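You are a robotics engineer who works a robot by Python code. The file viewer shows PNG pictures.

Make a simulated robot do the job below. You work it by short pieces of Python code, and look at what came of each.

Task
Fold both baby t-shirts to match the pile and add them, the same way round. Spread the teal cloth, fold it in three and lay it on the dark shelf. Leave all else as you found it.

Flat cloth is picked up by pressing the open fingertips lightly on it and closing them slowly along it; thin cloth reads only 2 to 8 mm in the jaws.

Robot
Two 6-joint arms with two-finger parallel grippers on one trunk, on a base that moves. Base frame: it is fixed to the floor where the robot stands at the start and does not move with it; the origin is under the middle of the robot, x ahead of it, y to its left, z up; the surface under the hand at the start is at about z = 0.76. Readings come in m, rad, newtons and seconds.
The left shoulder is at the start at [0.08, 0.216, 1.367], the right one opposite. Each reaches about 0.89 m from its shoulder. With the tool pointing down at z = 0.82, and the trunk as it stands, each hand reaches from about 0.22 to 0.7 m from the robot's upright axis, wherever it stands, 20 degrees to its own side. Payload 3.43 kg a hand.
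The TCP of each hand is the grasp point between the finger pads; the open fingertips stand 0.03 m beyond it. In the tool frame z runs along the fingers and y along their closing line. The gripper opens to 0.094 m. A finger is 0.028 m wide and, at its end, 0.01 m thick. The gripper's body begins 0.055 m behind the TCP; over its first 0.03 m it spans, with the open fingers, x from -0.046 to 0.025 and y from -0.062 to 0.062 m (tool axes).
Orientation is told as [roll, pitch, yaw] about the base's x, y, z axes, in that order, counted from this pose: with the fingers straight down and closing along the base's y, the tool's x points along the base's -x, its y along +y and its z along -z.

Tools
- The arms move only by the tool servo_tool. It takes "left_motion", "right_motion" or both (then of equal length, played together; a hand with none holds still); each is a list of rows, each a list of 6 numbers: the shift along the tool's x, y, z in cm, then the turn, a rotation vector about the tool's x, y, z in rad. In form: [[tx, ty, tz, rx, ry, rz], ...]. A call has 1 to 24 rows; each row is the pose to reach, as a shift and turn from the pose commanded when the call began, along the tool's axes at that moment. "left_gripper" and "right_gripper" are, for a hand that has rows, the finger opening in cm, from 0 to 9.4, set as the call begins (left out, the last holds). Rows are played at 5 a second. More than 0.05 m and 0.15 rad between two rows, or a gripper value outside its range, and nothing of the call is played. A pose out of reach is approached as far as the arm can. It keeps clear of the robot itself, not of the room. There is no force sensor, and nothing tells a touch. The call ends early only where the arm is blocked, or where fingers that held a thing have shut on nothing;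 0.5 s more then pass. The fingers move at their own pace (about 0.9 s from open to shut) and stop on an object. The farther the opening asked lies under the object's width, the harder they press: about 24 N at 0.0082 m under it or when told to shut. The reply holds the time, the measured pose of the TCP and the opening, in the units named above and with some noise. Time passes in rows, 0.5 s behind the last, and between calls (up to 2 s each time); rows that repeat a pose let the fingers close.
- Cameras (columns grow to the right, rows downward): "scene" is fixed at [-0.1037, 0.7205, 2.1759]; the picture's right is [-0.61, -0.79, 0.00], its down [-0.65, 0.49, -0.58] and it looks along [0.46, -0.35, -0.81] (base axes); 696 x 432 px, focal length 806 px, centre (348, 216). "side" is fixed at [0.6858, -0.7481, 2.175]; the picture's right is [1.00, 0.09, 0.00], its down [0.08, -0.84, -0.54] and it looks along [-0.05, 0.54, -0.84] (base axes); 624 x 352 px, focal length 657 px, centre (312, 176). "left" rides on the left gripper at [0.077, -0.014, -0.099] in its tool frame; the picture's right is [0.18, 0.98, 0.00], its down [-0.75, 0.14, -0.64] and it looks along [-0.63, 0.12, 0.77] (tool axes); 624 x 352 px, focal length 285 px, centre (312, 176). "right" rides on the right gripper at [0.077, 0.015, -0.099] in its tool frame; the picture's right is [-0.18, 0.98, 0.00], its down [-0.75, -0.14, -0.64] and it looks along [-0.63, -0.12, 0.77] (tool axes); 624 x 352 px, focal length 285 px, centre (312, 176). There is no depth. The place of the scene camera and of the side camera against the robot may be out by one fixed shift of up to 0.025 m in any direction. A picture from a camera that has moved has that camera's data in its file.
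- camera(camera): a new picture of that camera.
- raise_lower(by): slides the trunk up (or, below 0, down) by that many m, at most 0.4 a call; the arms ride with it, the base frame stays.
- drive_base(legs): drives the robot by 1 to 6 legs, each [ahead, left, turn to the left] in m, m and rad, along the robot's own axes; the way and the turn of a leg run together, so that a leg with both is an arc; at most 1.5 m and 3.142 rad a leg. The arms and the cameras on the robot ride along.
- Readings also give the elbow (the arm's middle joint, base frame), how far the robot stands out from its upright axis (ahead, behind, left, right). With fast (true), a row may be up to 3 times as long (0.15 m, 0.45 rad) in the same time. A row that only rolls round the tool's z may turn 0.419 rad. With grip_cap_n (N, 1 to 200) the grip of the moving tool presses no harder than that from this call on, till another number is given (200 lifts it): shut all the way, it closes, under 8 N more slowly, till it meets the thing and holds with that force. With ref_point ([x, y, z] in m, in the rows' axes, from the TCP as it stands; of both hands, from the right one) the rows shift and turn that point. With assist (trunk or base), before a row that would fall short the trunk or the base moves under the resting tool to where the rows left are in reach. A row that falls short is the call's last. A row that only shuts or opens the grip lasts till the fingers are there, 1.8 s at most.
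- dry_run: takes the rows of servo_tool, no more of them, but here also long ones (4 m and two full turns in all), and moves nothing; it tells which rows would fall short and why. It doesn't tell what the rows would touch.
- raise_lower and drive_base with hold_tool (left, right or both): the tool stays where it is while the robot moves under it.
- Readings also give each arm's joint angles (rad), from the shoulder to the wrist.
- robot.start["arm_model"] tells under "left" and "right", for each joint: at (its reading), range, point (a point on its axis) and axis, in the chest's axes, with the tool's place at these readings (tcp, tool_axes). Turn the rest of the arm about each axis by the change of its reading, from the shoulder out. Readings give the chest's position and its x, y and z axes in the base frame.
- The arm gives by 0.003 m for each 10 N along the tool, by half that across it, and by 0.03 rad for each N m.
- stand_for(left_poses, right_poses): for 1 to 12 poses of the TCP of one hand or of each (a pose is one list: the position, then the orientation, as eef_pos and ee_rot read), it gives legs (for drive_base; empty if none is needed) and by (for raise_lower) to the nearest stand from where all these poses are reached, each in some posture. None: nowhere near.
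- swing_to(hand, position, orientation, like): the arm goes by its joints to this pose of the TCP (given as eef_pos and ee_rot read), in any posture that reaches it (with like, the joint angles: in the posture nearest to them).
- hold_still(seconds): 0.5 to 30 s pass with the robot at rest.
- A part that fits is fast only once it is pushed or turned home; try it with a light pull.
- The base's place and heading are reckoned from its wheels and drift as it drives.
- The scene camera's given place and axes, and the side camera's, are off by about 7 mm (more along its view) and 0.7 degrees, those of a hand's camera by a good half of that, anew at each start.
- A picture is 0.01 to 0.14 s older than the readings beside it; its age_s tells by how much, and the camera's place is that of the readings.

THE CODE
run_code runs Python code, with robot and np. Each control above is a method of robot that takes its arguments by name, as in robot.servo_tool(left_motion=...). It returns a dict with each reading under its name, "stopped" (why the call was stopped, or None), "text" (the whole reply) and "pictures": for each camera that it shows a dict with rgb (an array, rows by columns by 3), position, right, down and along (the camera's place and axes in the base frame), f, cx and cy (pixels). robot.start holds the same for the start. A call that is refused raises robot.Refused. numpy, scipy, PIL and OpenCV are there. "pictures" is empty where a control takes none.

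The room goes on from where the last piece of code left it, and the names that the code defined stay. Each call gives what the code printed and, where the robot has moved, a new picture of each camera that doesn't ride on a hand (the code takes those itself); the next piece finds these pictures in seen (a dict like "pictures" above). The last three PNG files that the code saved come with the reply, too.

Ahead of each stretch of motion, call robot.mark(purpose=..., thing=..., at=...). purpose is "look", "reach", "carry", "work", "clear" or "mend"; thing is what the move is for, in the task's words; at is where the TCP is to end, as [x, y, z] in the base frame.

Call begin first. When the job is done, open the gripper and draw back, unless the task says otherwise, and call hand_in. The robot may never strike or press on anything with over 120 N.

Request:
begin()

```text
The code runs in /workdir/runs/start0.
t: 0.0
left_eef_pos: [0.5723, 0.2827, 0.9549]
left_ee_rot: [0.0, 0.0, 0.0]
left_finger_gap: 0.094
left_joint angles: [0.136, 0.457, 0.0, 1.553, 0.0, -2.011, -0.136]
left_elbow: [0.272, 0.242, 1.059]
right_eef_pos: [0.5548, -0.1264, 0.8894]
right_ee_rot: [0.0, 0.002, 0.0]
right_finger_gap: 0.094
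right_joint angles: [-0.187, 0.375, 0.0, 1.471, 0.0, -1.848, 0.187]
right_elbow: [0.245, -0.185, 1.044]
trunk travel left (down, up): [-0.699, 0.141]
robot x, y, heading: [-0.001, -0.0003, -0.003]
stands out: [0.62, 0.33, 0.34, 0.3]
chest position: [0.0004, -0.0, 1.3672]
chest axes: [[1.0, 0.0, -0.0003], [0.0, 1.0, 0.0], [0.0003, 0.0, 1.0]]
at 0 s; pictures: scene, side
```

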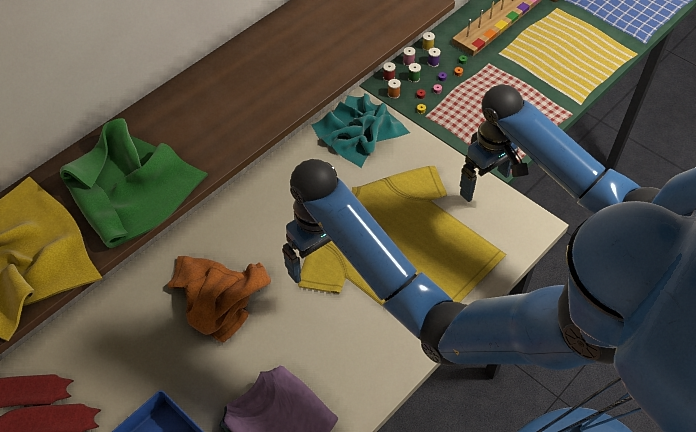

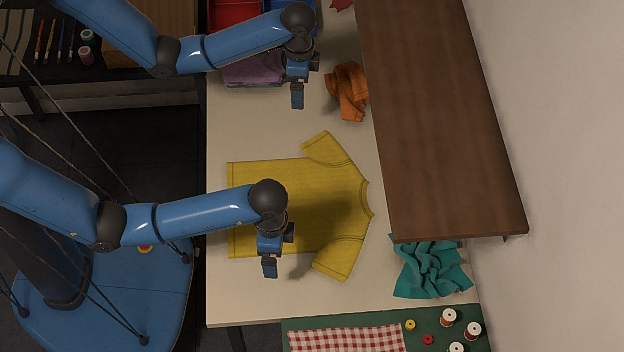

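```python
from PIL import Image
import numpy as np, cv2
print(robot.start.keys())
print(robot.start['arm_model'])
P={}
for c in ['scene','side','left','right']:
    r=robot.camera(camera=c)
    P[c]=r['pictures'][c]
    print(c,{k:v for k,v in P[c].items() if k!='rgb'})
def up(p,name,s=2,box=None):
    im=Image.fromarray(p['rgb'] if isinstance(p,dict) else p)
    if box: im=im.crop(box)
    im=im.resize((int(im.width*s),int(im.height*s)),Image.LANCZOS); im.save(name)
up(P['scene'],'scene.png',2.5); up(P['side'],'side.png',2.5)
up(np.vstack([P['left']['rgb'],P['right']['rgb']]),'hands.png',2)
```

```text
dict_keys(['stopped', 'text', 't', 'left_eef_pos', 'left_ee_rot', 'left_finger_gap', 'left_joint angles', 'left_elbow', 'right_eef_pos', 'right_ee_rot', 'right_finger_gap', 'right_joint angles', 'right_elbow', 'trunk travel left (down, up)', 'robot x, y, heading', 'stands out', 'chest position', 'chest axes', 'pictures', 'arm_model'])
{'left': {'at': [0.13561, 0.4578, 0.0, 1.55282, 0.00035, -2.0101, -0.13561], 'range': [[-1.8675, 1.8675], [-1.15192, 2.16421], [0.0, 0.0], [0.03491, 2.56563], [-2.86234, 2.86234], [-2.00713, 2.00713], [-3.00197, 3.00197]], 'point': [[0.0796, 0.2156, 0.1021], [0.0796, 0.2156, 0.0002], [0.1273, 0.2221, -0.0973], [0.2713, 0.2417, -0.3085], [0.378, 0.2563, -0.2987], [0.5716, 0.2827, -0.2067], [0.5717, 0.2827, -0.2767]], 'axis': [[-0.0003, 0.0, 1.0], [0.1352, -0.9908, 0.0], [0.0, 0.0, 0.0], [0.1352, -0.9908, 0.0], [-0.8964, -0.1223, -0.426], [0.135, -0.9908, 0.0003], [-0.0009, 0.0002, 1.0]], 'slides': [False, False, False, False, False, False, False], 'tcp': [0.5718, 0.2827, -0.4117], 'tool_axes': [[-1.0, 0.0002, -0.0009], [0.0002, 1.0, -0.0002], [0.0009, -0.0002, -1.0]]}, 'right': {'at': [-0.18588, 0.37577, 0.0, 1.47114, -0.00052, -1.8483, 0.18658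], 'range': [[-1.8675, 1.8675], [-1.15192, 2.16421], [0.0, 0.0], [0.03491, 2.56563], [-2.86234, 2.86234], [-2.00713, 2.00713], [-3.00197, 3.00197]], 'point': [[0.0796, -0.2157, 0.1021], [0.0796, -0.2157, 0.0002], [0.1189, -0.2083, -0.1009], [0.2443, -0.1847, -0.3233], [0.3503, -0.1648, -0.3312], [0.5545, -0.1264, -0.2722], [0.5544, -0.1264, -0.3422]], 'axis': [[0.0003, 0.0, -1.0], [0.1848, -0.9828, 0.0], [0.0, 0.0, 0.0], [0.1848, -0.9828, 0.0], [0.9454, 0.1778, 0.273], [0.1847, -0.9828, 0.0004], [-0.0009, -0.0006, -1.0]], 'slides': [False, False, False, False, False, False, False], 'tcp': [0.5543, -0.1265, -0.4772], 'tool_axes': [[-1.0, 0.0007, 0.0009], [0.0007, 1.0, -0.0006], [-0.0009, -0.0006, -1.0]]}}
scene {'position': array([-0.1037,  0.7205,  2.1759]), 'right': array([-0.6082, -0.7938,  0.    ]), 'down': array([-0.6457,  0.4948, -0.5815]), 'along': array([ 0.4616, -0.3537, -0.8135]), 'f': 806.1, 'cx': 348.0, 'cy': 216.0, 'age_s': 0.042}
side {'position': array([ 0.6858, -0.7481,  2.175 ]), 'right': array([0.9956, 0.0932, 0.    ]), 'down': array([ 0.0784, -0.8374, -0.5409]), 'along': array([-0.0504,  0.5385, -0.8411]), 'f': 656.8, 'cx': 312.0, 'cy': 176.0, 'age_s': 0.034}
left {'position': array([0.4952, 0.2683, 1.0544]), 'right': array([-1.848e-01,  9.827e-01, -3.000e-04]), 'down': array([0.7531, 0.1418, 0.6424]), 'along': array([ 0.6314,  0.1185, -0.7663]), 'f': 284.9, 'cx': 312.0, 'cy': 176.0, 'age_s': 0.043}
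right {'position': array([ 0.4782, -0.1127,  0.9876]), 'right': array([ 1.840e-01,  9.829e-01, -8.000e-04]), 'down': array([ 0.7544, -0.1408,  0.6411]), 'along': array([ 0.6301, -0.1187, -0.7674]), 'f': 284.9, 'cx': 312.0, 'cy': 176.0, 'age_s': 0.042}
at 0 s; pictures: scene.png, side.png, hands.png
```

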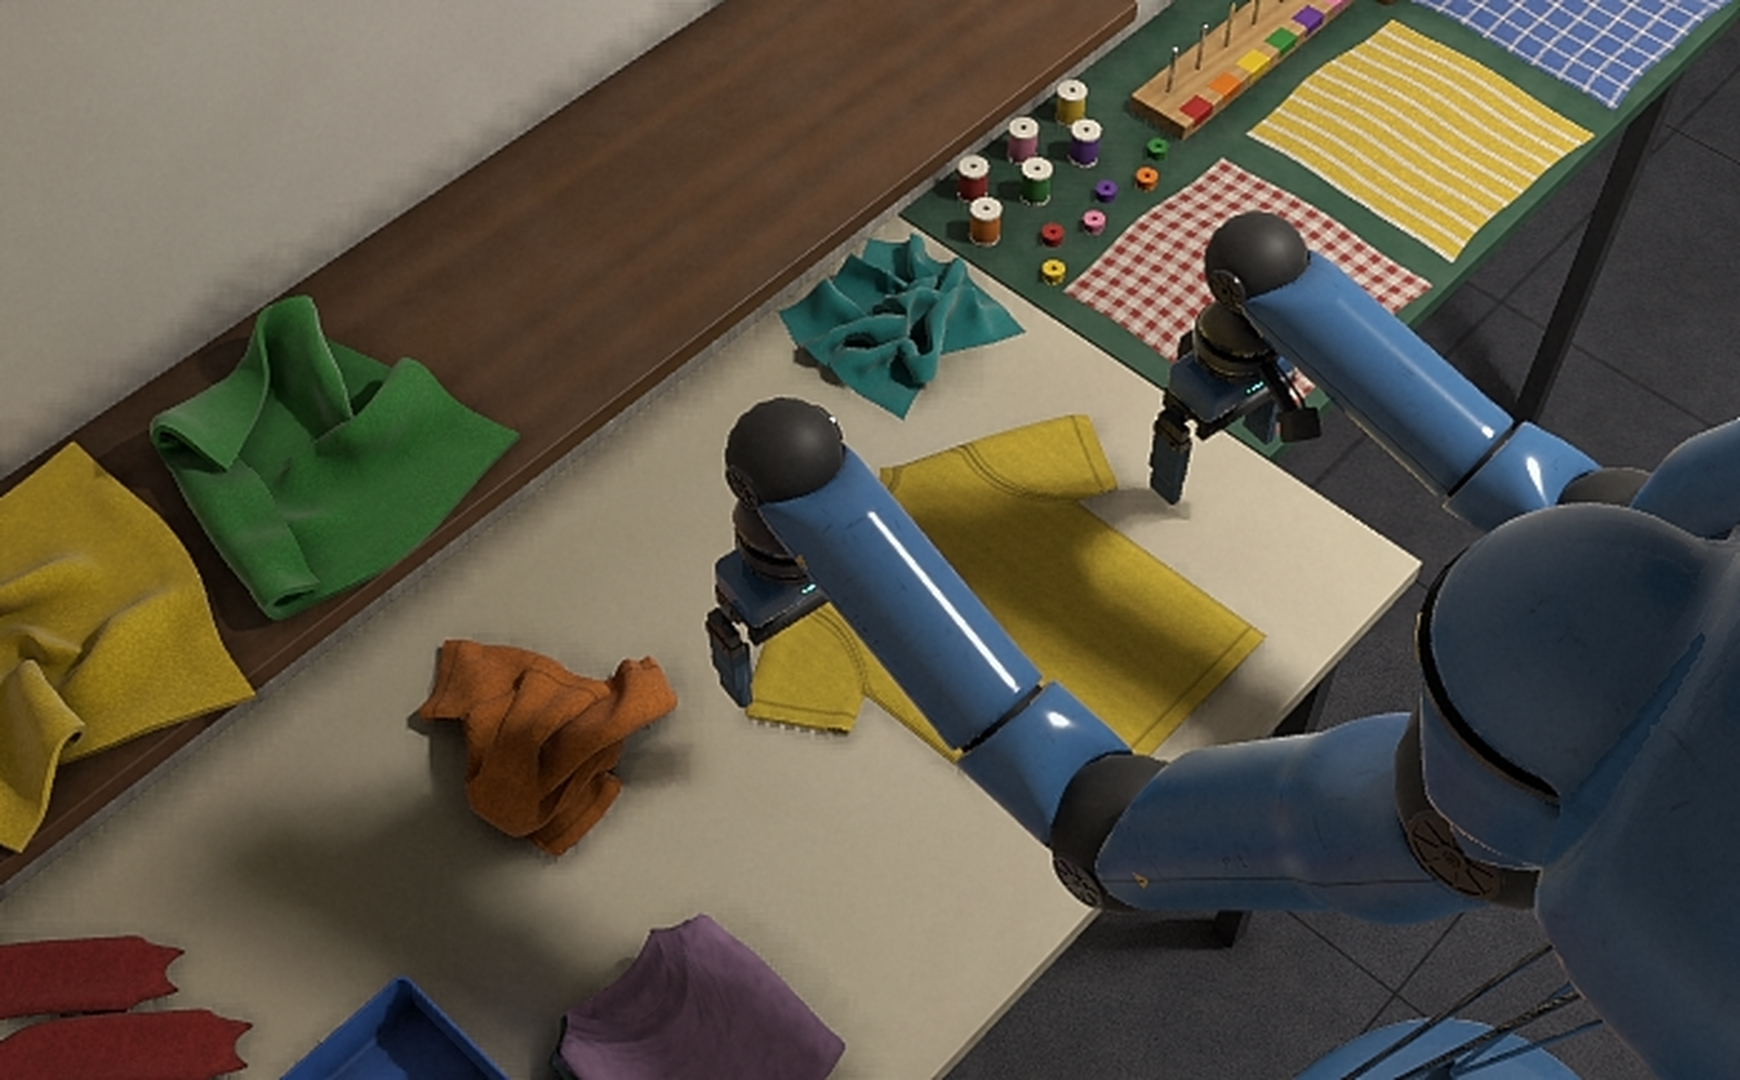

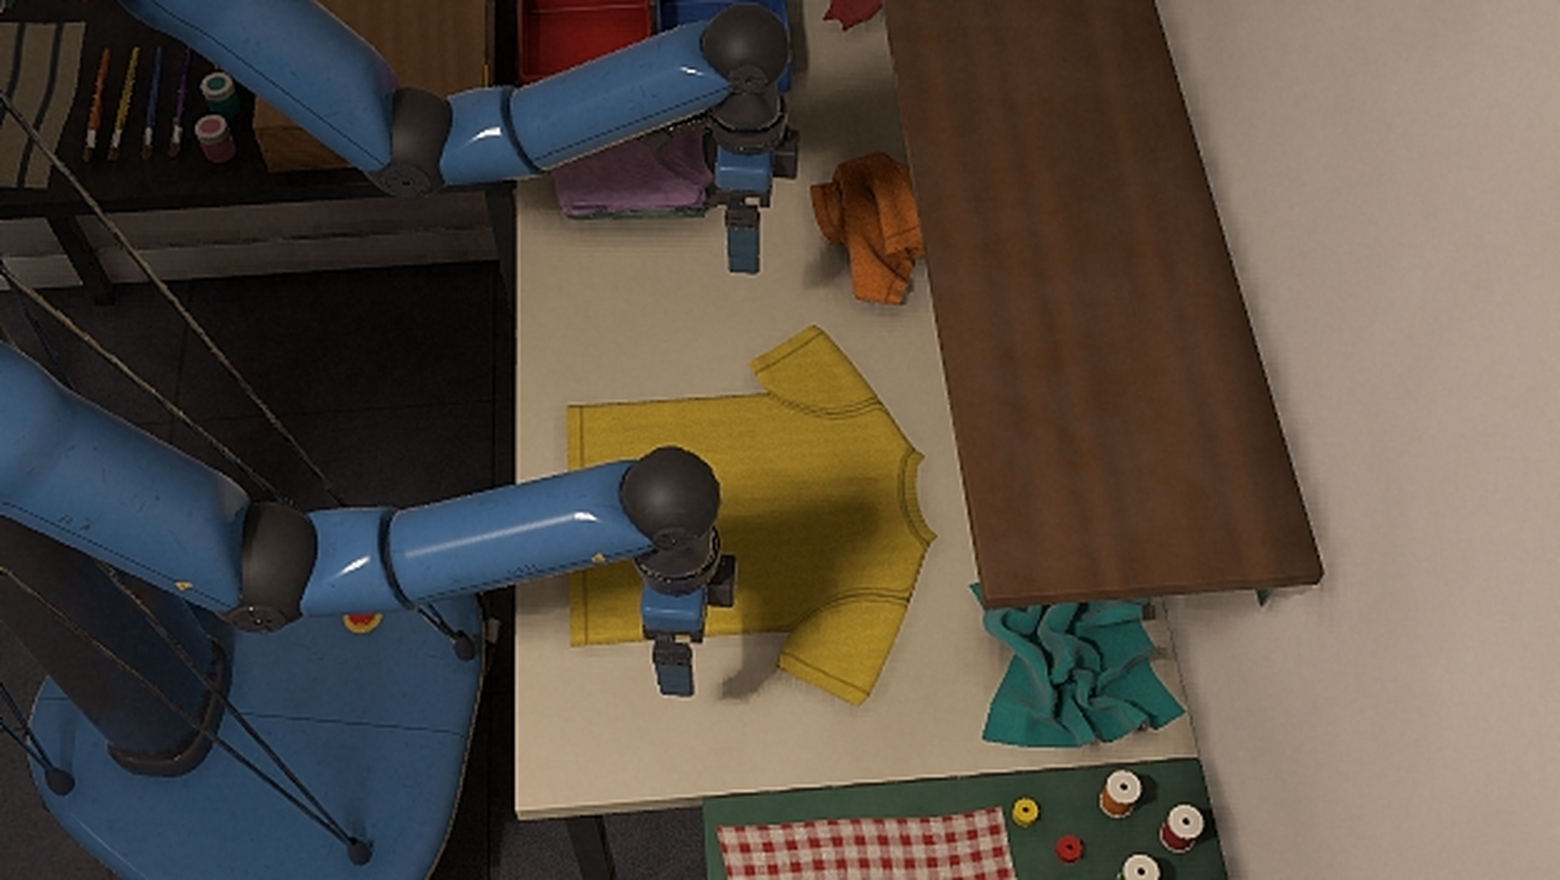

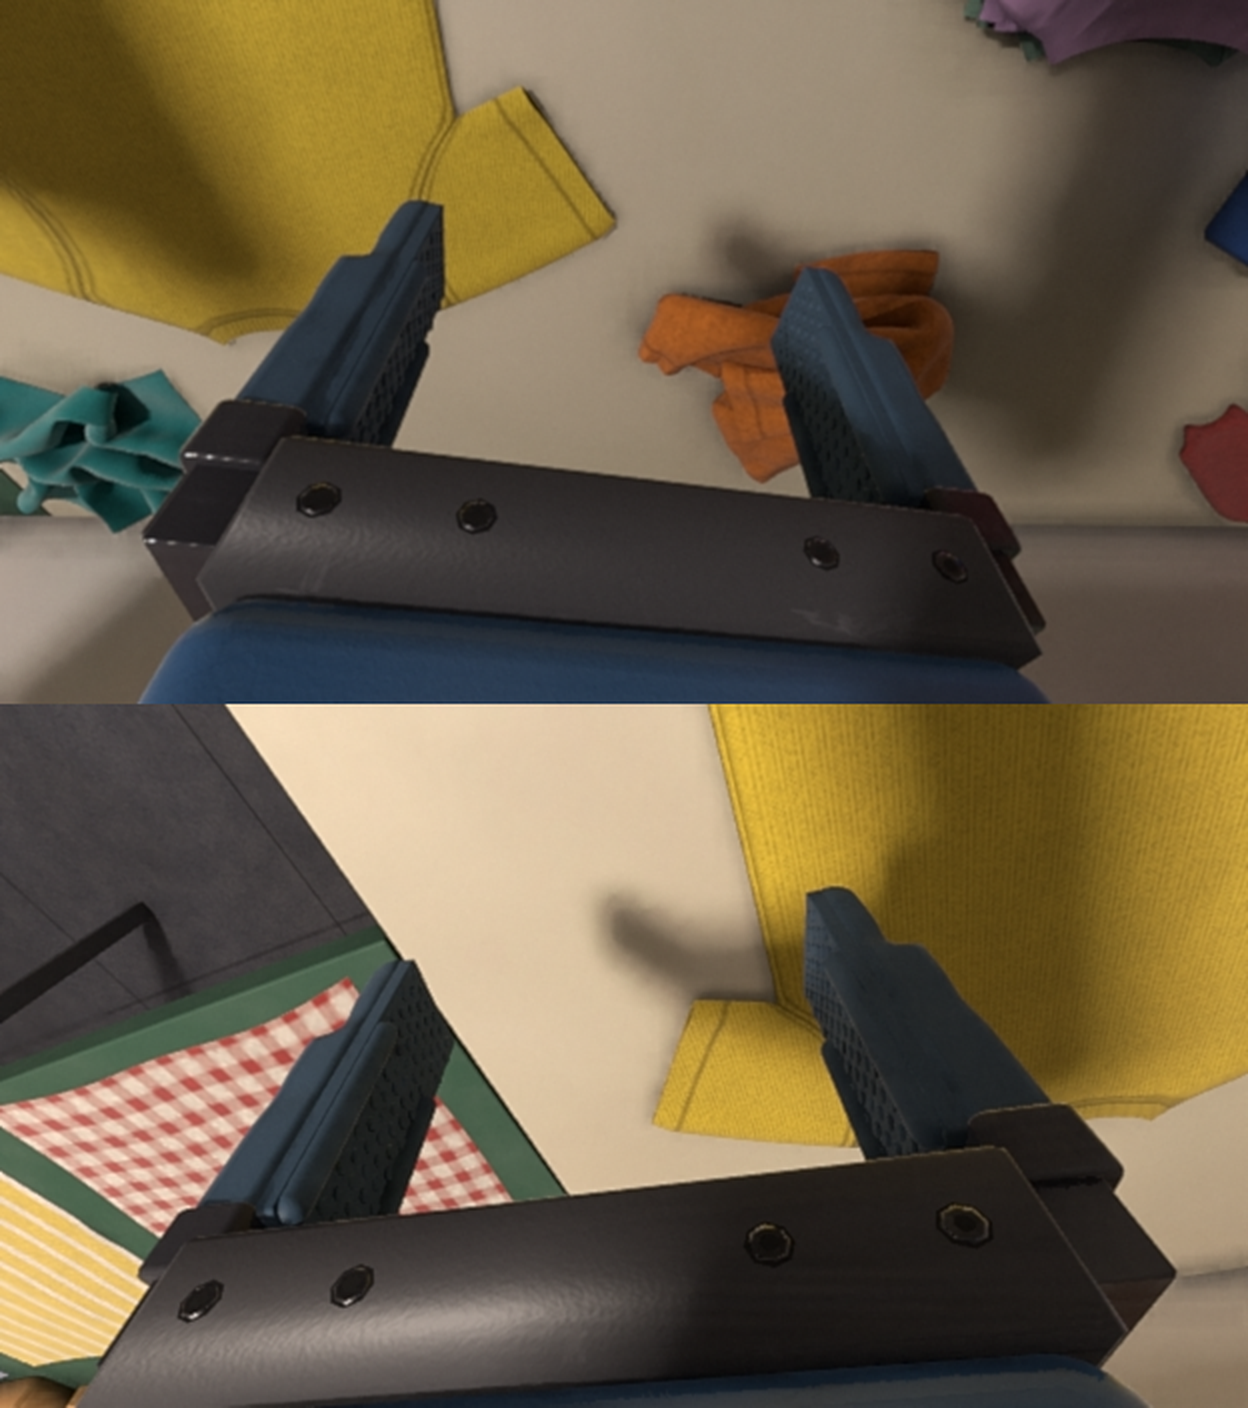

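```python
def ray(p,u,v):
    d=p['along']+p['right']*(u-p['cx'])/p['f']+p['down']*(v-p['cy'])/p['f']
    return d/np.linalg.norm(d)
def hit(p,u,v,z=0.76):
    d=ray(p,u,v); t=(z-p['position'][2])/d[2]
    return p['position']+t*d
def proj(p,X):
    X=np.asarray(X,float); d=X-p['position']
    zz=d@p['along']
    return np.stack([p['cx']+p['f']*(d@p['right'])/zz, p['cy']+p['f']*(d@p['down'])/zz],-1)
def tri(obs):
    A=np.zeros((3,3));b=np.zeros(3)
    for p,u,v in obs:
        d=ray(p,u,v);M=np.eye(3)-np.outer(d,d);A+=M;b+=M@p['position']
    X=np.linalg.solve(A,b)
    res=[np.linalg.norm(np.cross(X-p['position'],ray(p,u,v))) for p,u,v in obs]
    return X.round(4),np.round(res,4)
def ortho(p,xr=(0.2,1.15),yr=(-0.5,1.0),z=0.76,res=0.001,grid=0.05,name=None,pts=None):
    xs=np.arange(xr[1],xr[0],-res); ys=np.arange(yr[1],yr[0],-res)
    Y,X=np.meshgrid(ys,xs)
    W=np.stack([X,Y,np.full_like(X,z)],-1)
    uv=proj(p,W).astype(np.float32)
    behind=((W-p['position'])@p['along'])<=0.01
    uv[behind]=-100
    im=cv2.remap(p['rgb'],uv[...,0]-0.5,uv[...,1]-0.5,cv2.INTER_CUBIC)
    im=np.ascontiguousarray(im)
    if grid:
        ov=im.copy()
        for x in np.arange(np.ceil(xr[0]/grid)*grid,xr[1],grid):
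            r=int(round((xr[1]-x)/res)); cv2.line(ov,(0,r),(im.shape[1],r),(255,255,255),1)
        for y in np.arange(np.ceil(yr[0]/grid)*grid,yr[1],grid):
            c=int(round((yr[1]-y)/res)); cv2.line(ov,(c,0),(c,im.shape[0]),(255,255,255),1)
        im=cv2.addWeighted(ov,0.25,im,0.75,0)
        for x in np.arange(np.ceil(xr[0]/grid)*grid,xr[1],grid):
            r=int(round((xr[1]-x)/res)); cv2.putText(im,'%.2f'%x,(2,r-2),cv2.FONT_HERSHEY_SIMPLEX,0.4,(0,255,255),1)
        for y in np.arange(np.ceil(yr[0]/grid)*grid,yr[1],grid):
            c=int(round((yr[1]-y)/res)); cv2.putText(im,'%.2f'%y,(c-15,12),cv2.FONT_HERSHEY_SIMPLEX,0.4,(0,255,255),1)
    if pts is not None:
        for q in pts:
            cv2.circle(im,(int(round((yr[1]-q[1])/res)),int(round((xr[1]-q[0])/res))),4,(255,0,255),1)
    if name: Image.fromarray(im).save(name)
    return im
P0=P
ortho(P['scene'],name='o1.png'); ortho(P['side'],name='o2.png'); ortho(P['left'],name='o3.png');
```

```text
at 0 s; pictures: o1.png, o2.png, o3.png
```

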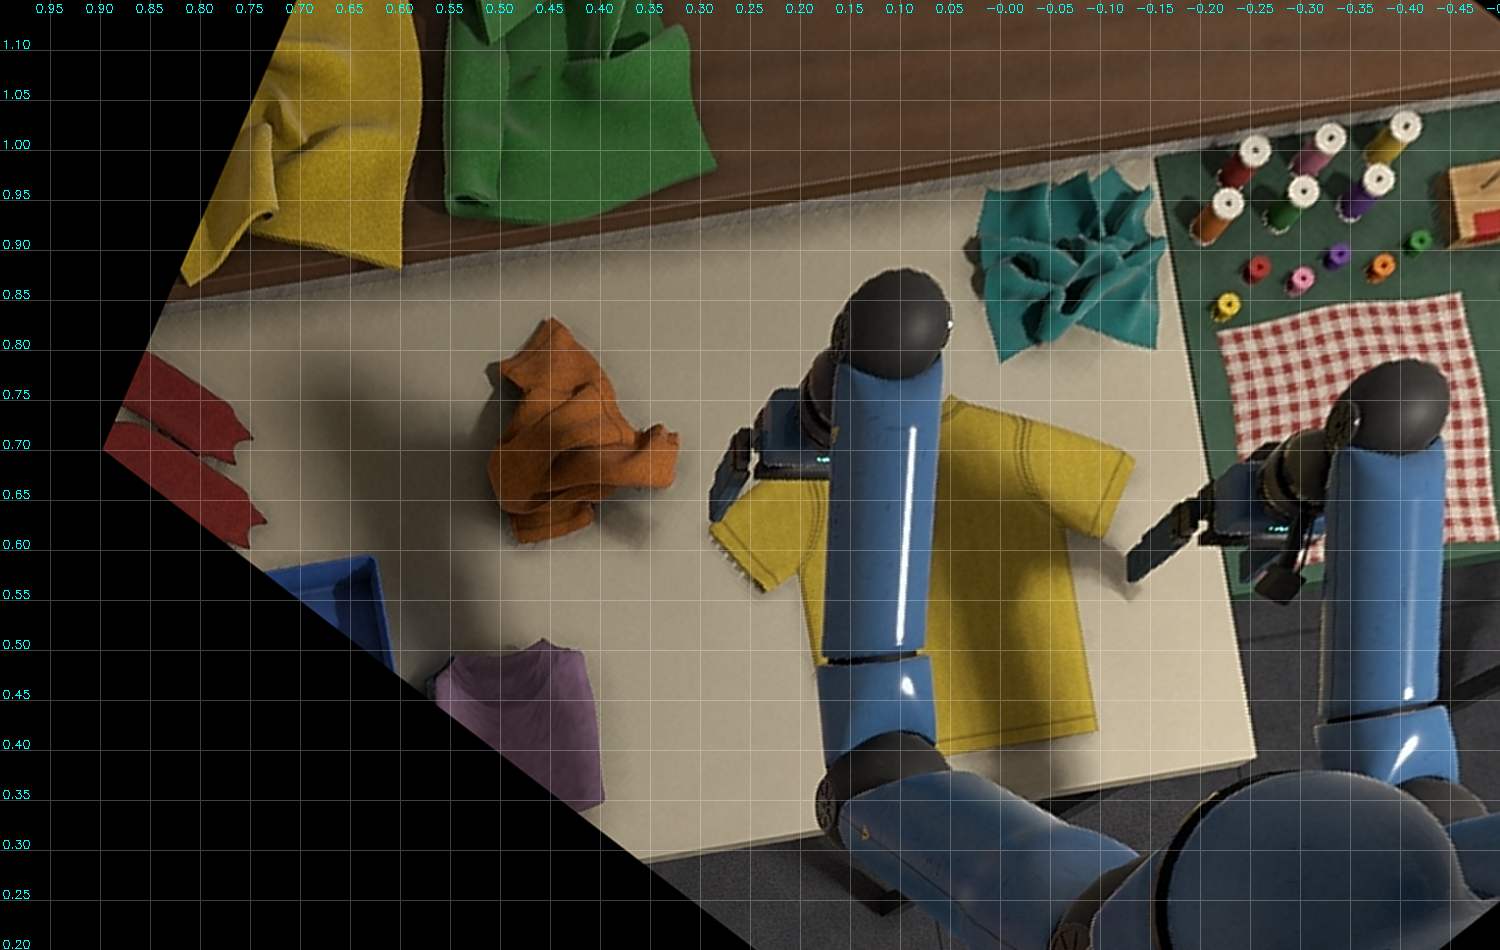

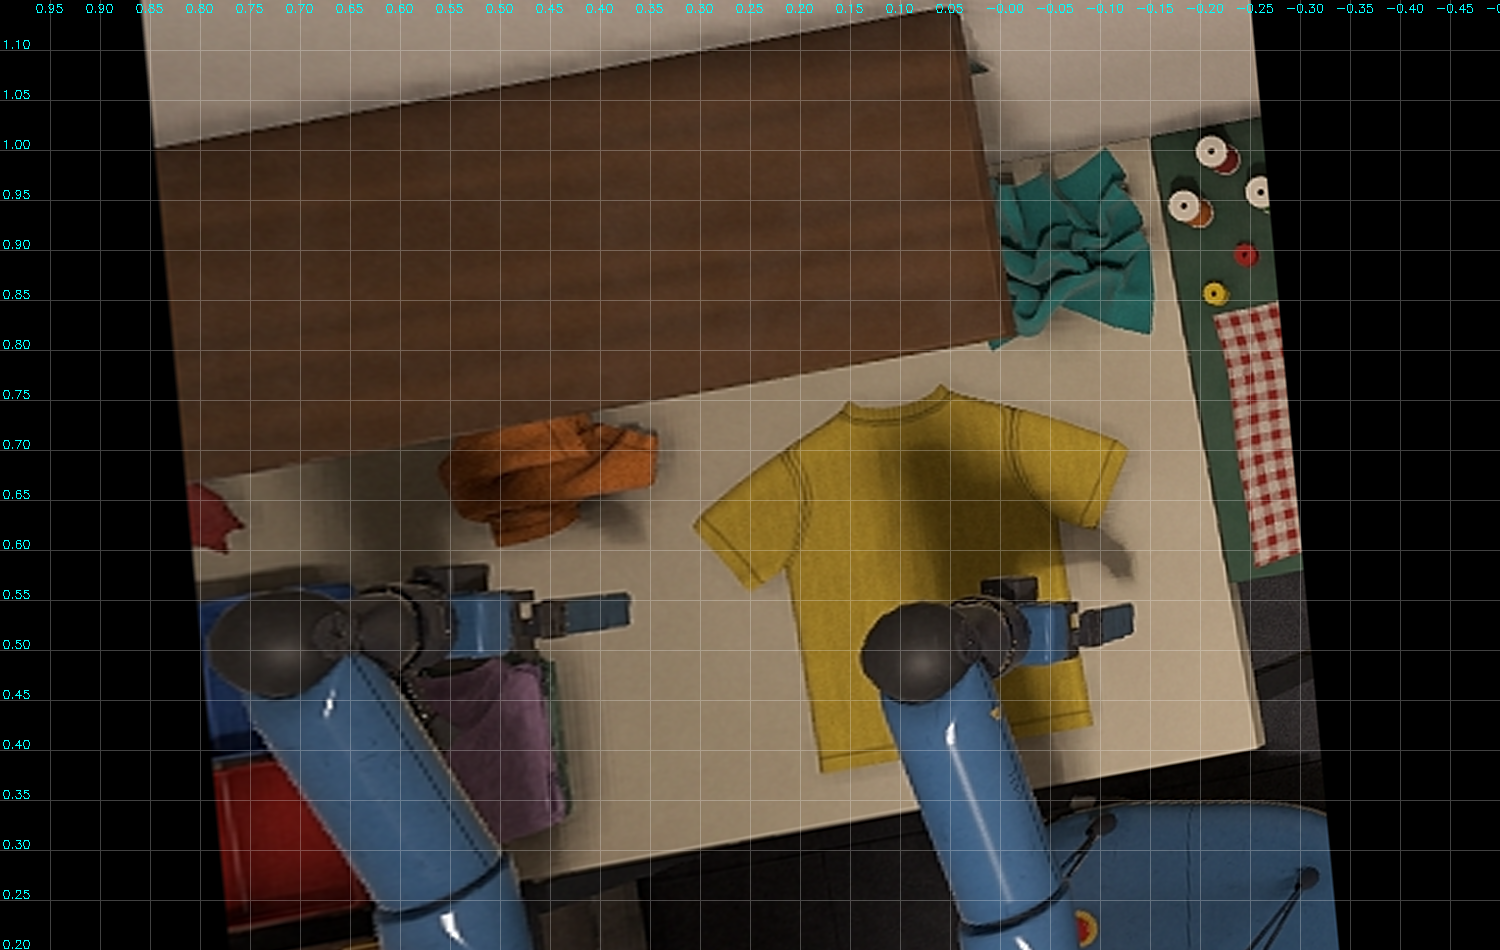

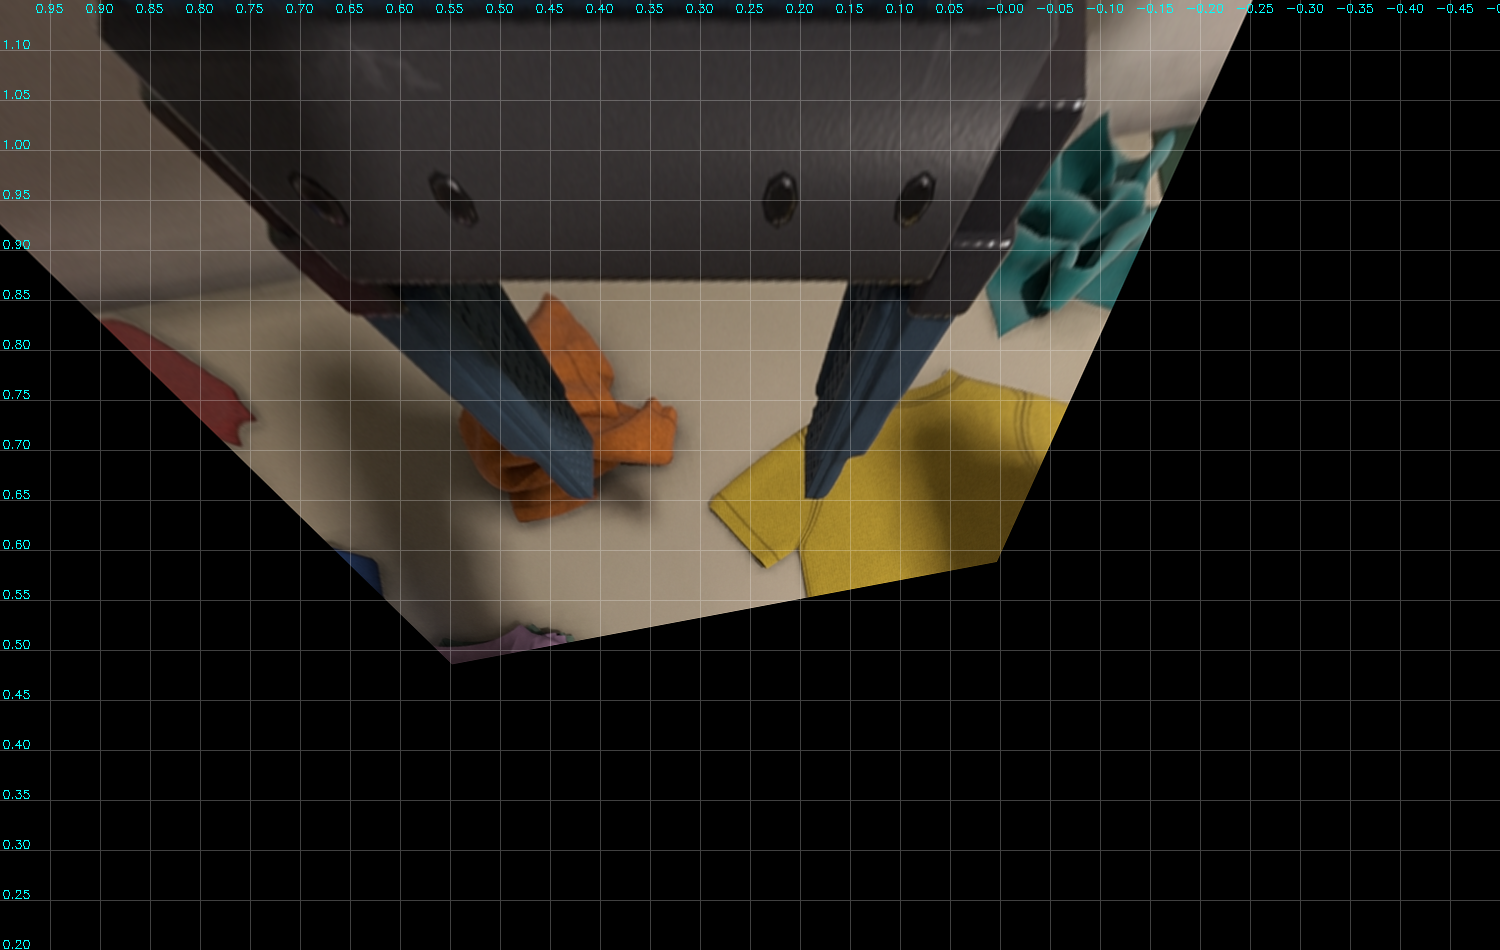

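```python
up(P['scene'],'a.png',8,(200,340,360,432))
up(P['side'],'b.png',8,(200,20,380,130))
up(P['scene'],'c.png',8,(295,0,475,180))
```

```text
at 0 s; pictures: a.png, b.png, c.png
```

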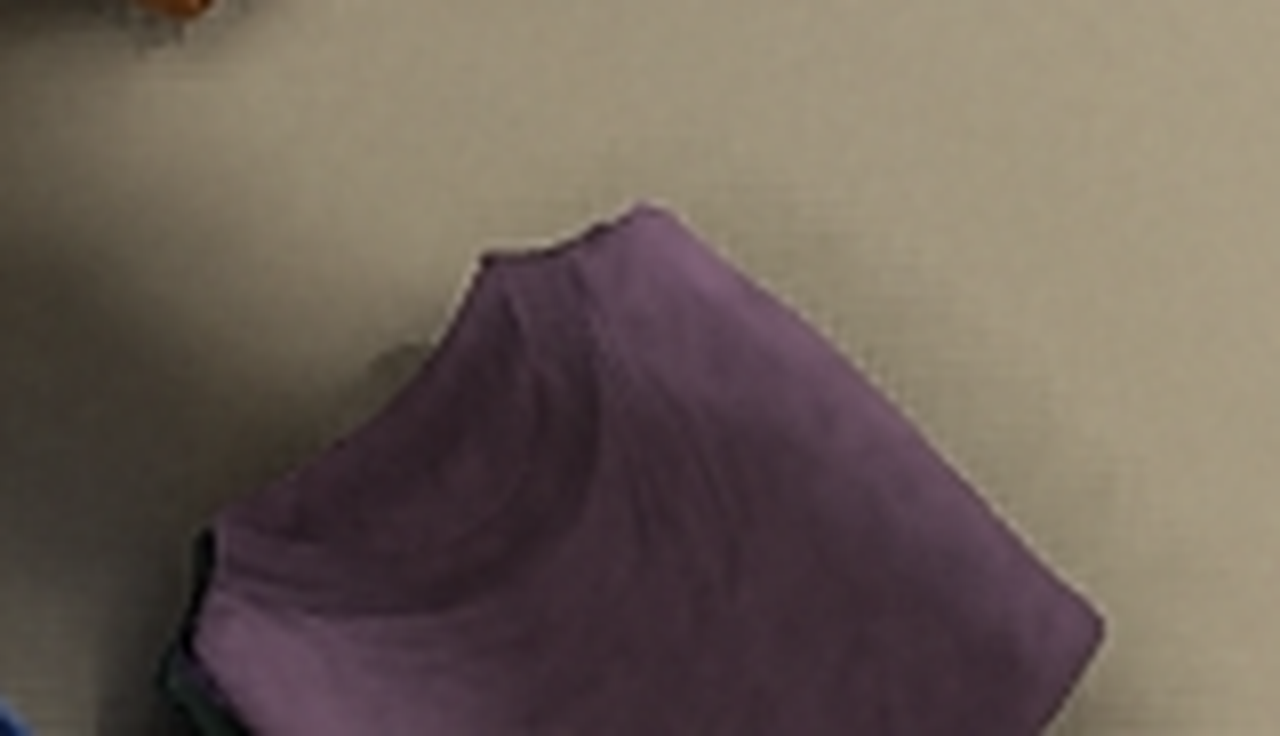

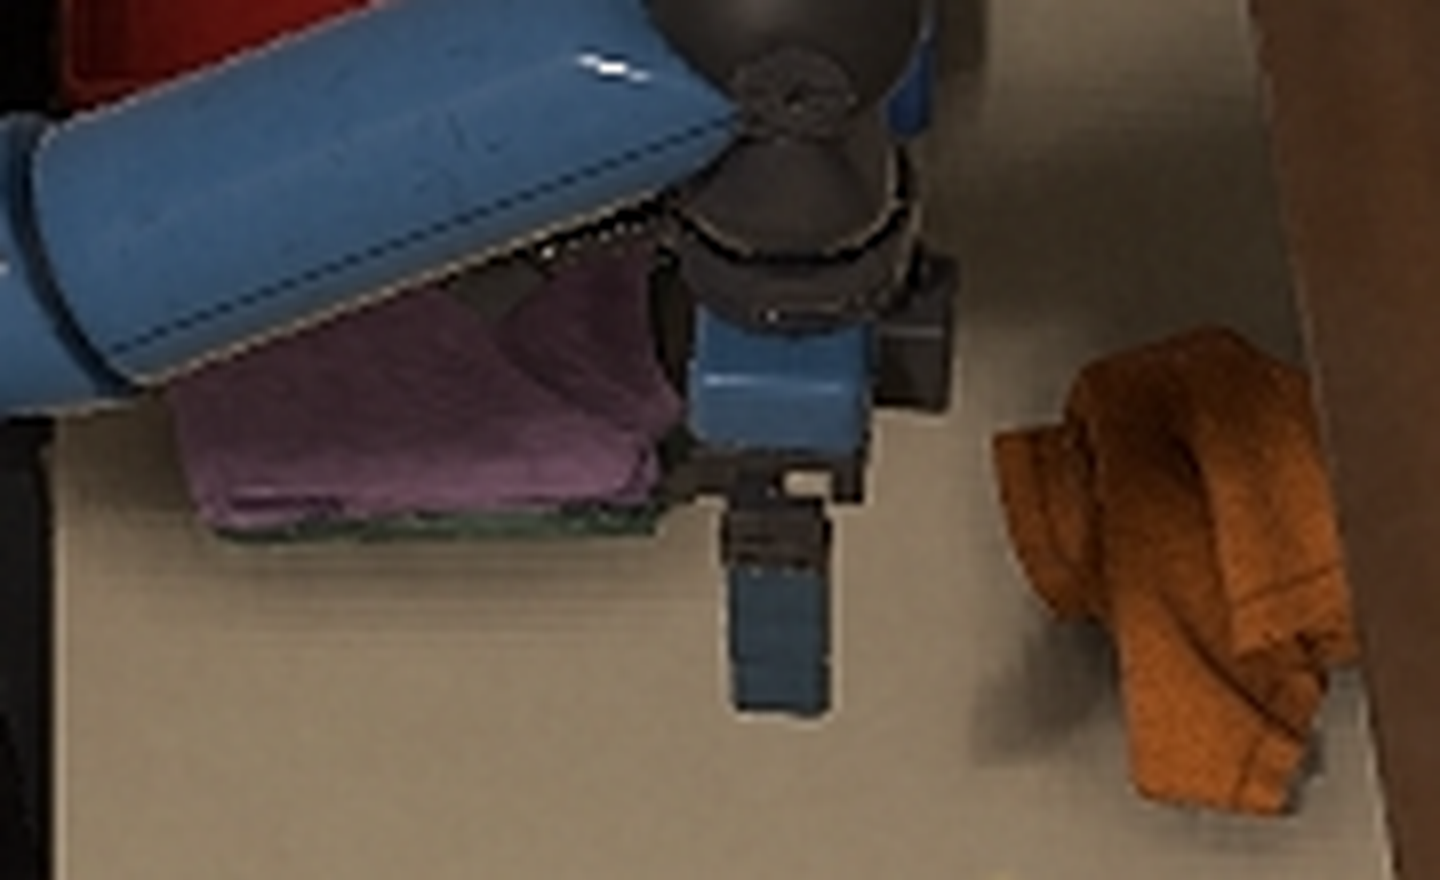

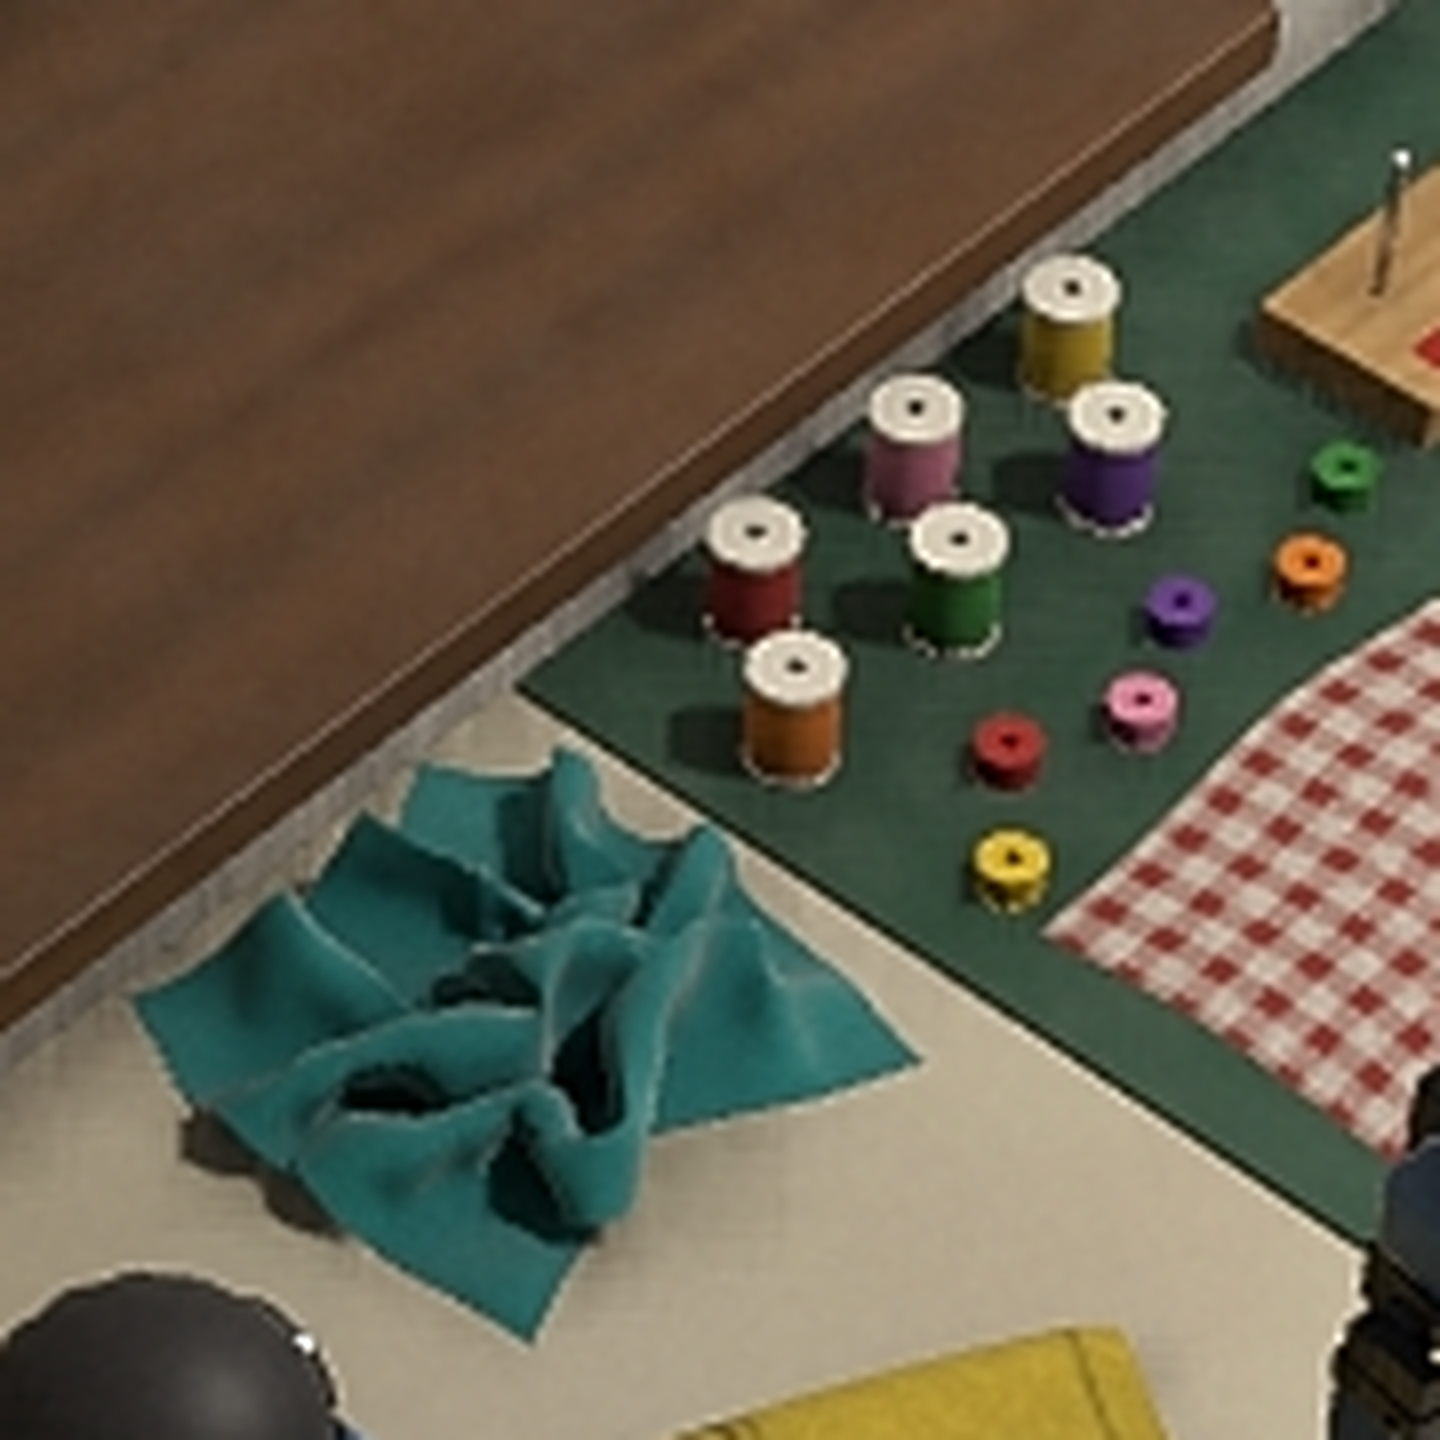

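```python
import time
sc,sd,L,R=P['scene'],P['side'],P['left'],P['right']
print('shelf corner',tri([(sc,454.4,1.3),(sd,394,239.2)]))
print('table corner',tri([(sc,1421/2.5,565/2.5),(sd,516/2.5,811/2.5)]))
print('hem R',tri([(sc,1266/2.5,635/2.5),(sd,571/2.5,647/2.5)]))
print('sleeve R top',tri([(sc,1086/2.5,414/2.5),(sd,862/2.5,706/2.5)]), tri([(sc,1086/2.5,414/2.5),(sd,862/2.5,706/2.5),(R,653/2,(1124-704)/2)]))
print('collar R',tri([(L,226/2,345/2),(R,1153/2,(1119-704)/2)]))
print('sleeve L top',tri([(sc,747/2.5,717/2.5),(sd,817/2.5,324/2.5)]),tri([(sc,747/2.5,717/2.5),(sd,817/2.5,324/2.5),(L,616/2,224/2)]))
print(hit(L,226/2,345/2),hit(R,1153/2,(1119-704)/2))
for a in [(0,205/2.5),(515/2.5,180/2.5),(250/2.5,195/2.5)]: print('dark table',hit(sd,*a))
up(P['side'],'a.png',5,(0,0,312,176)); up(P['side'],'b.png',6,(200,110,420,330))
ortho(P['right'],name='o3.png',xr=(0.3,1.1),yr=(-0.6,0.4));
```

```text
shelf corner (array([ 0.7745, -0.2075,  1.1392]), array([0.0066, 0.0066]))
table corner (array([ 0.3978, -0.2564,  0.7531]), array([0.0039, 0.0039]))
hem R (array([ 0.4231, -0.0956,  0.7624]), array([0.0033, 0.0033]))
sleeve R top (array([ 0.698 , -0.1319,  0.7618]), array([0.007, 0.007])) (array([ 0.699 , -0.1347,  0.7698]), array([0.011 , 0.0057, 0.0077]))
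collar R (array([0.7204, 0.0937, 0.8088]), array([0.0096, 0.0096]))
sleeve L top (array([0.6217, 0.2971, 0.7699]), array([0.0066, 0.0066])) (array([0.6258, 0.2936, 0.7761]), array([0.0124, 0.0031, 0.0107]))
[0.78094539 0.05162243 0.76      ] [0.76686542 0.14133792 0.76      ]
dark table [-0.30466221  0.38968902  0.76      ]
dark table [0.26718706 0.48072514 0.76      ]
dark table [-0.0277631   0.43051428  0.76      ]
at 0 s; pictures: a.png, b.png, o3.png
```

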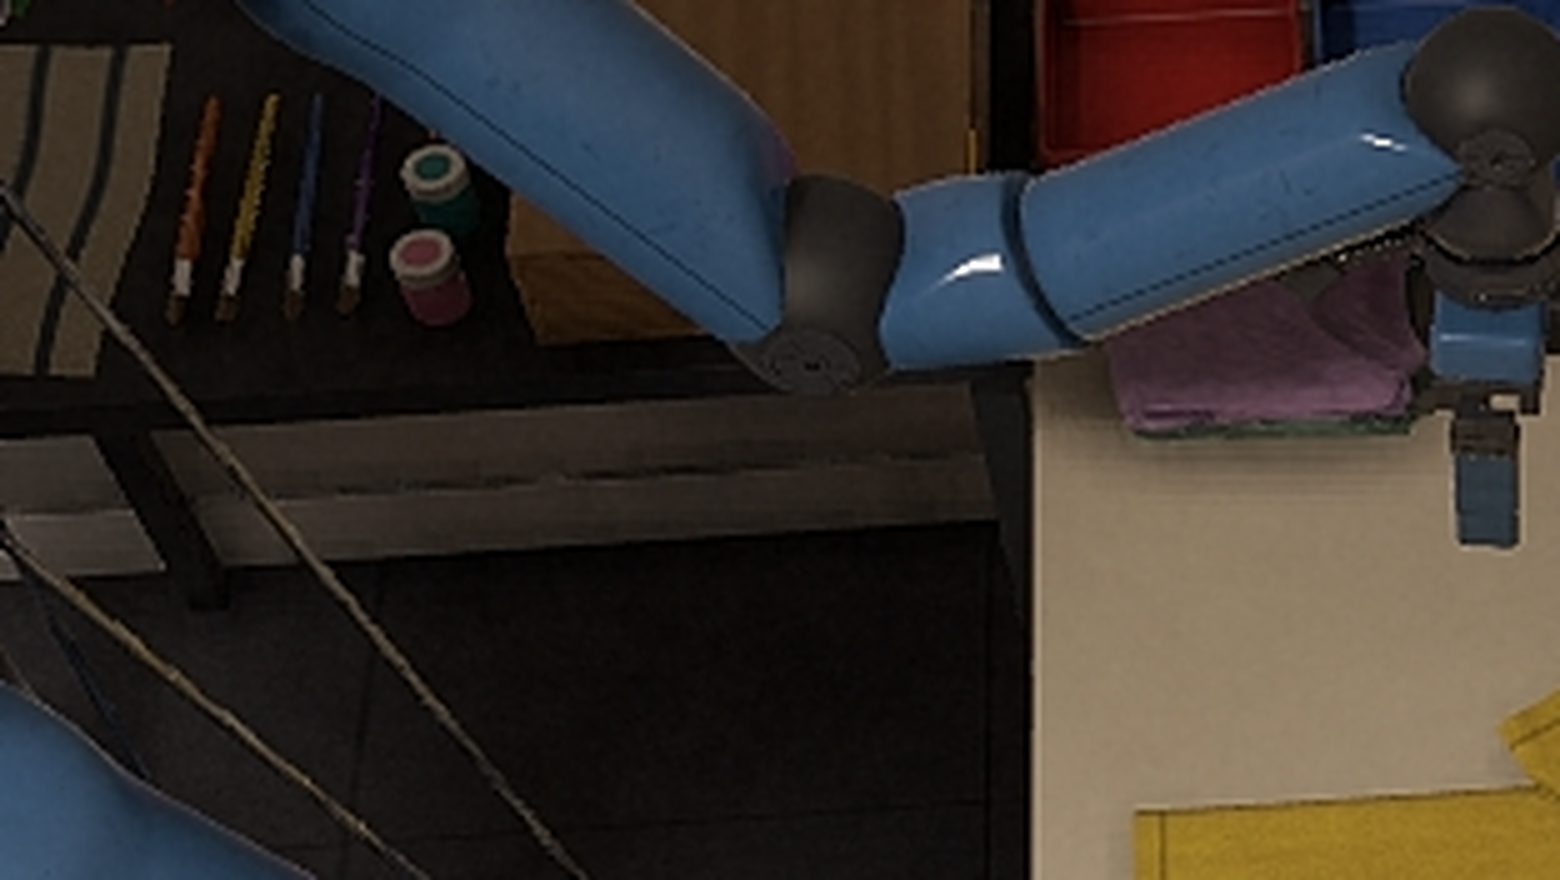

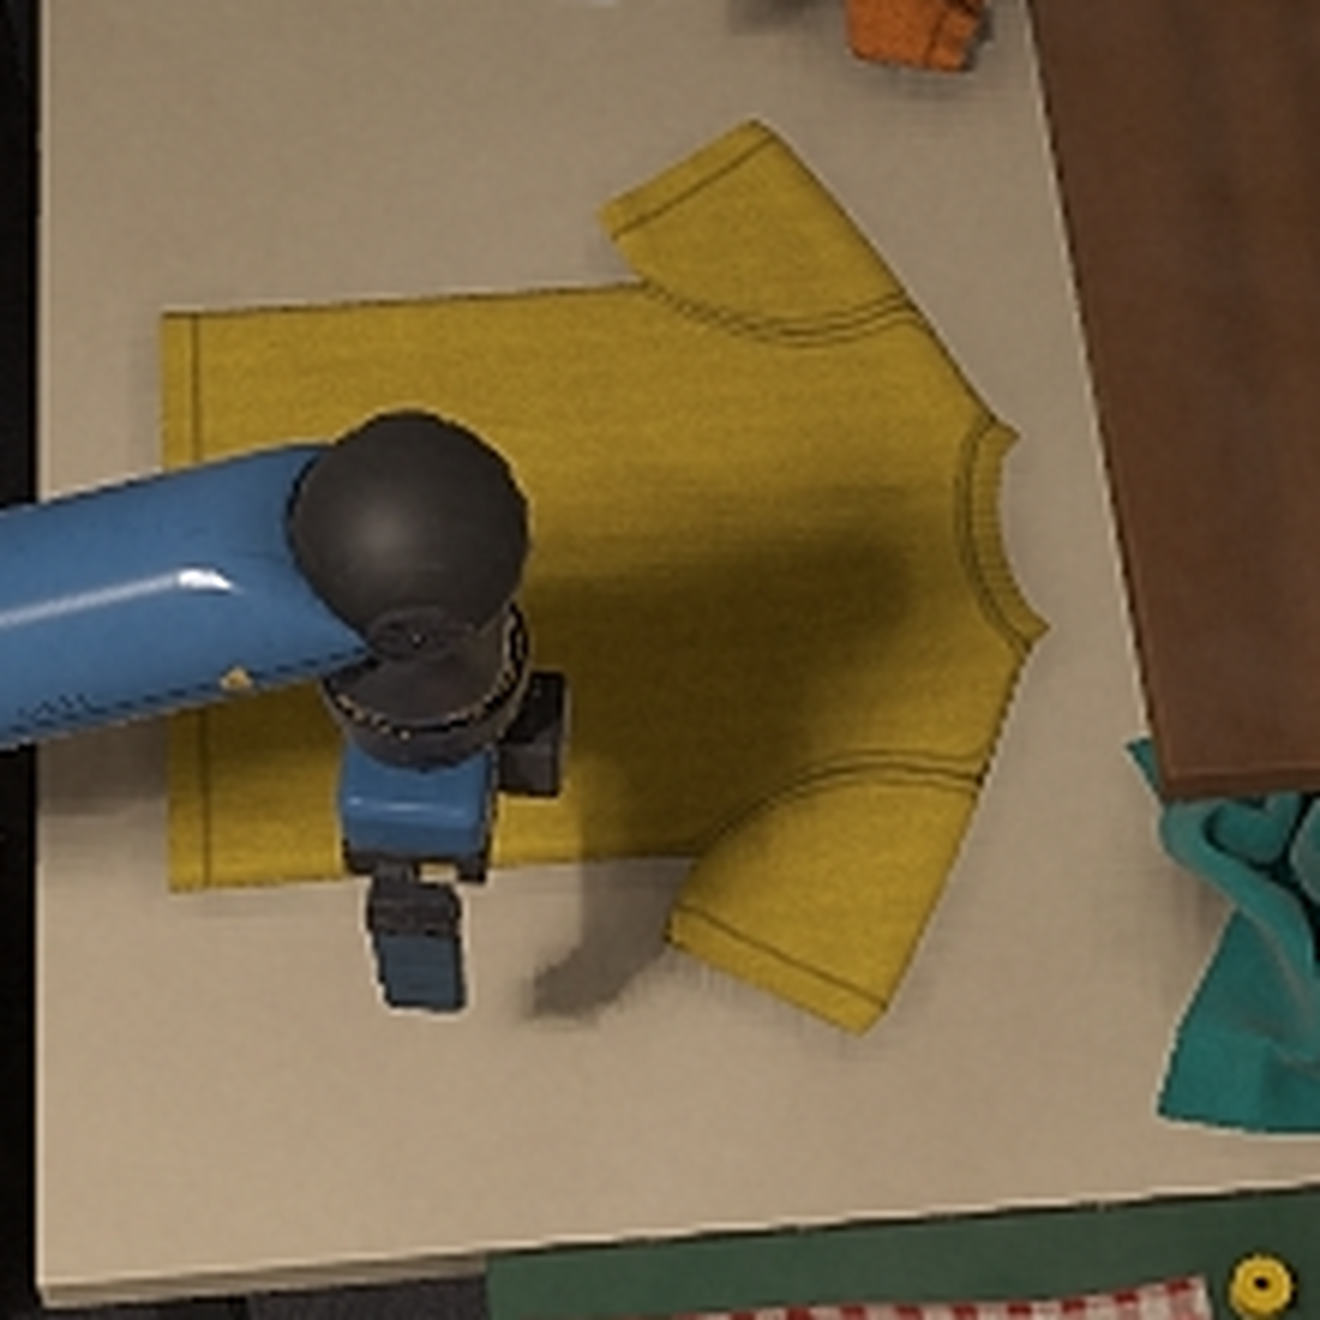

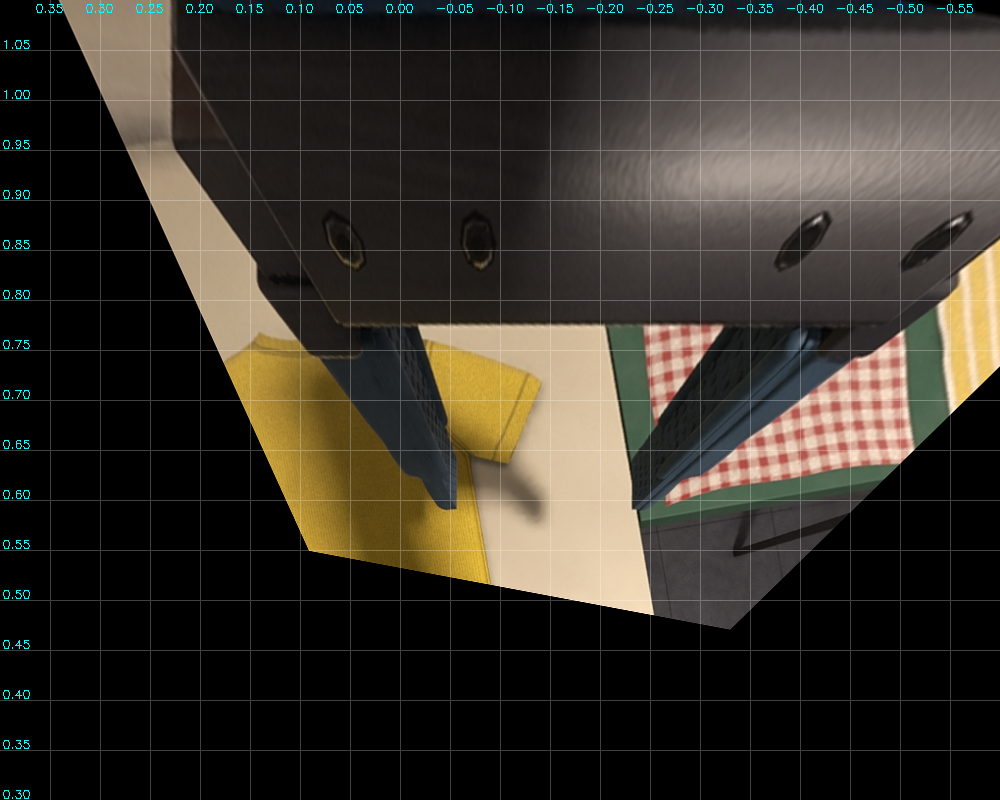

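```python
up(P['side'],'a.png',5,(0,130,312,352))
up(P['scene'],'b.png',5,(400,230,696,432))
for z in [0.1,0.2,0.3]:
    print(z,[hit(sd,u/2.5,v/2.5,z)[:2].round(3) for u,v in [(465,648),(360,850),(60,782),(490,630),(420,870),(28,720)]])
```

```text
0.1 [array([0.158, 0.198]), array([ 0.079, -0.099]), array([-0.338, -0.045]), array([0.187, 0.228]), array([ 0.162, -0.117]), array([-0.41 ,  0.037])]
0.2 [array([0.183, 0.152]), array([ 0.108, -0.13 ]), array([-0.289, -0.079]), array([0.211, 0.181]), array([ 0.187, -0.148]), array([-0.357, -0.001])]
0.3 [array([0.209, 0.106]), array([ 0.137, -0.161]), array([-0.239, -0.113]), array([0.235, 0.134]), array([ 0.212, -0.178]), array([-0.305, -0.039])]
at 0 s; pictures: a.png, b.png
```

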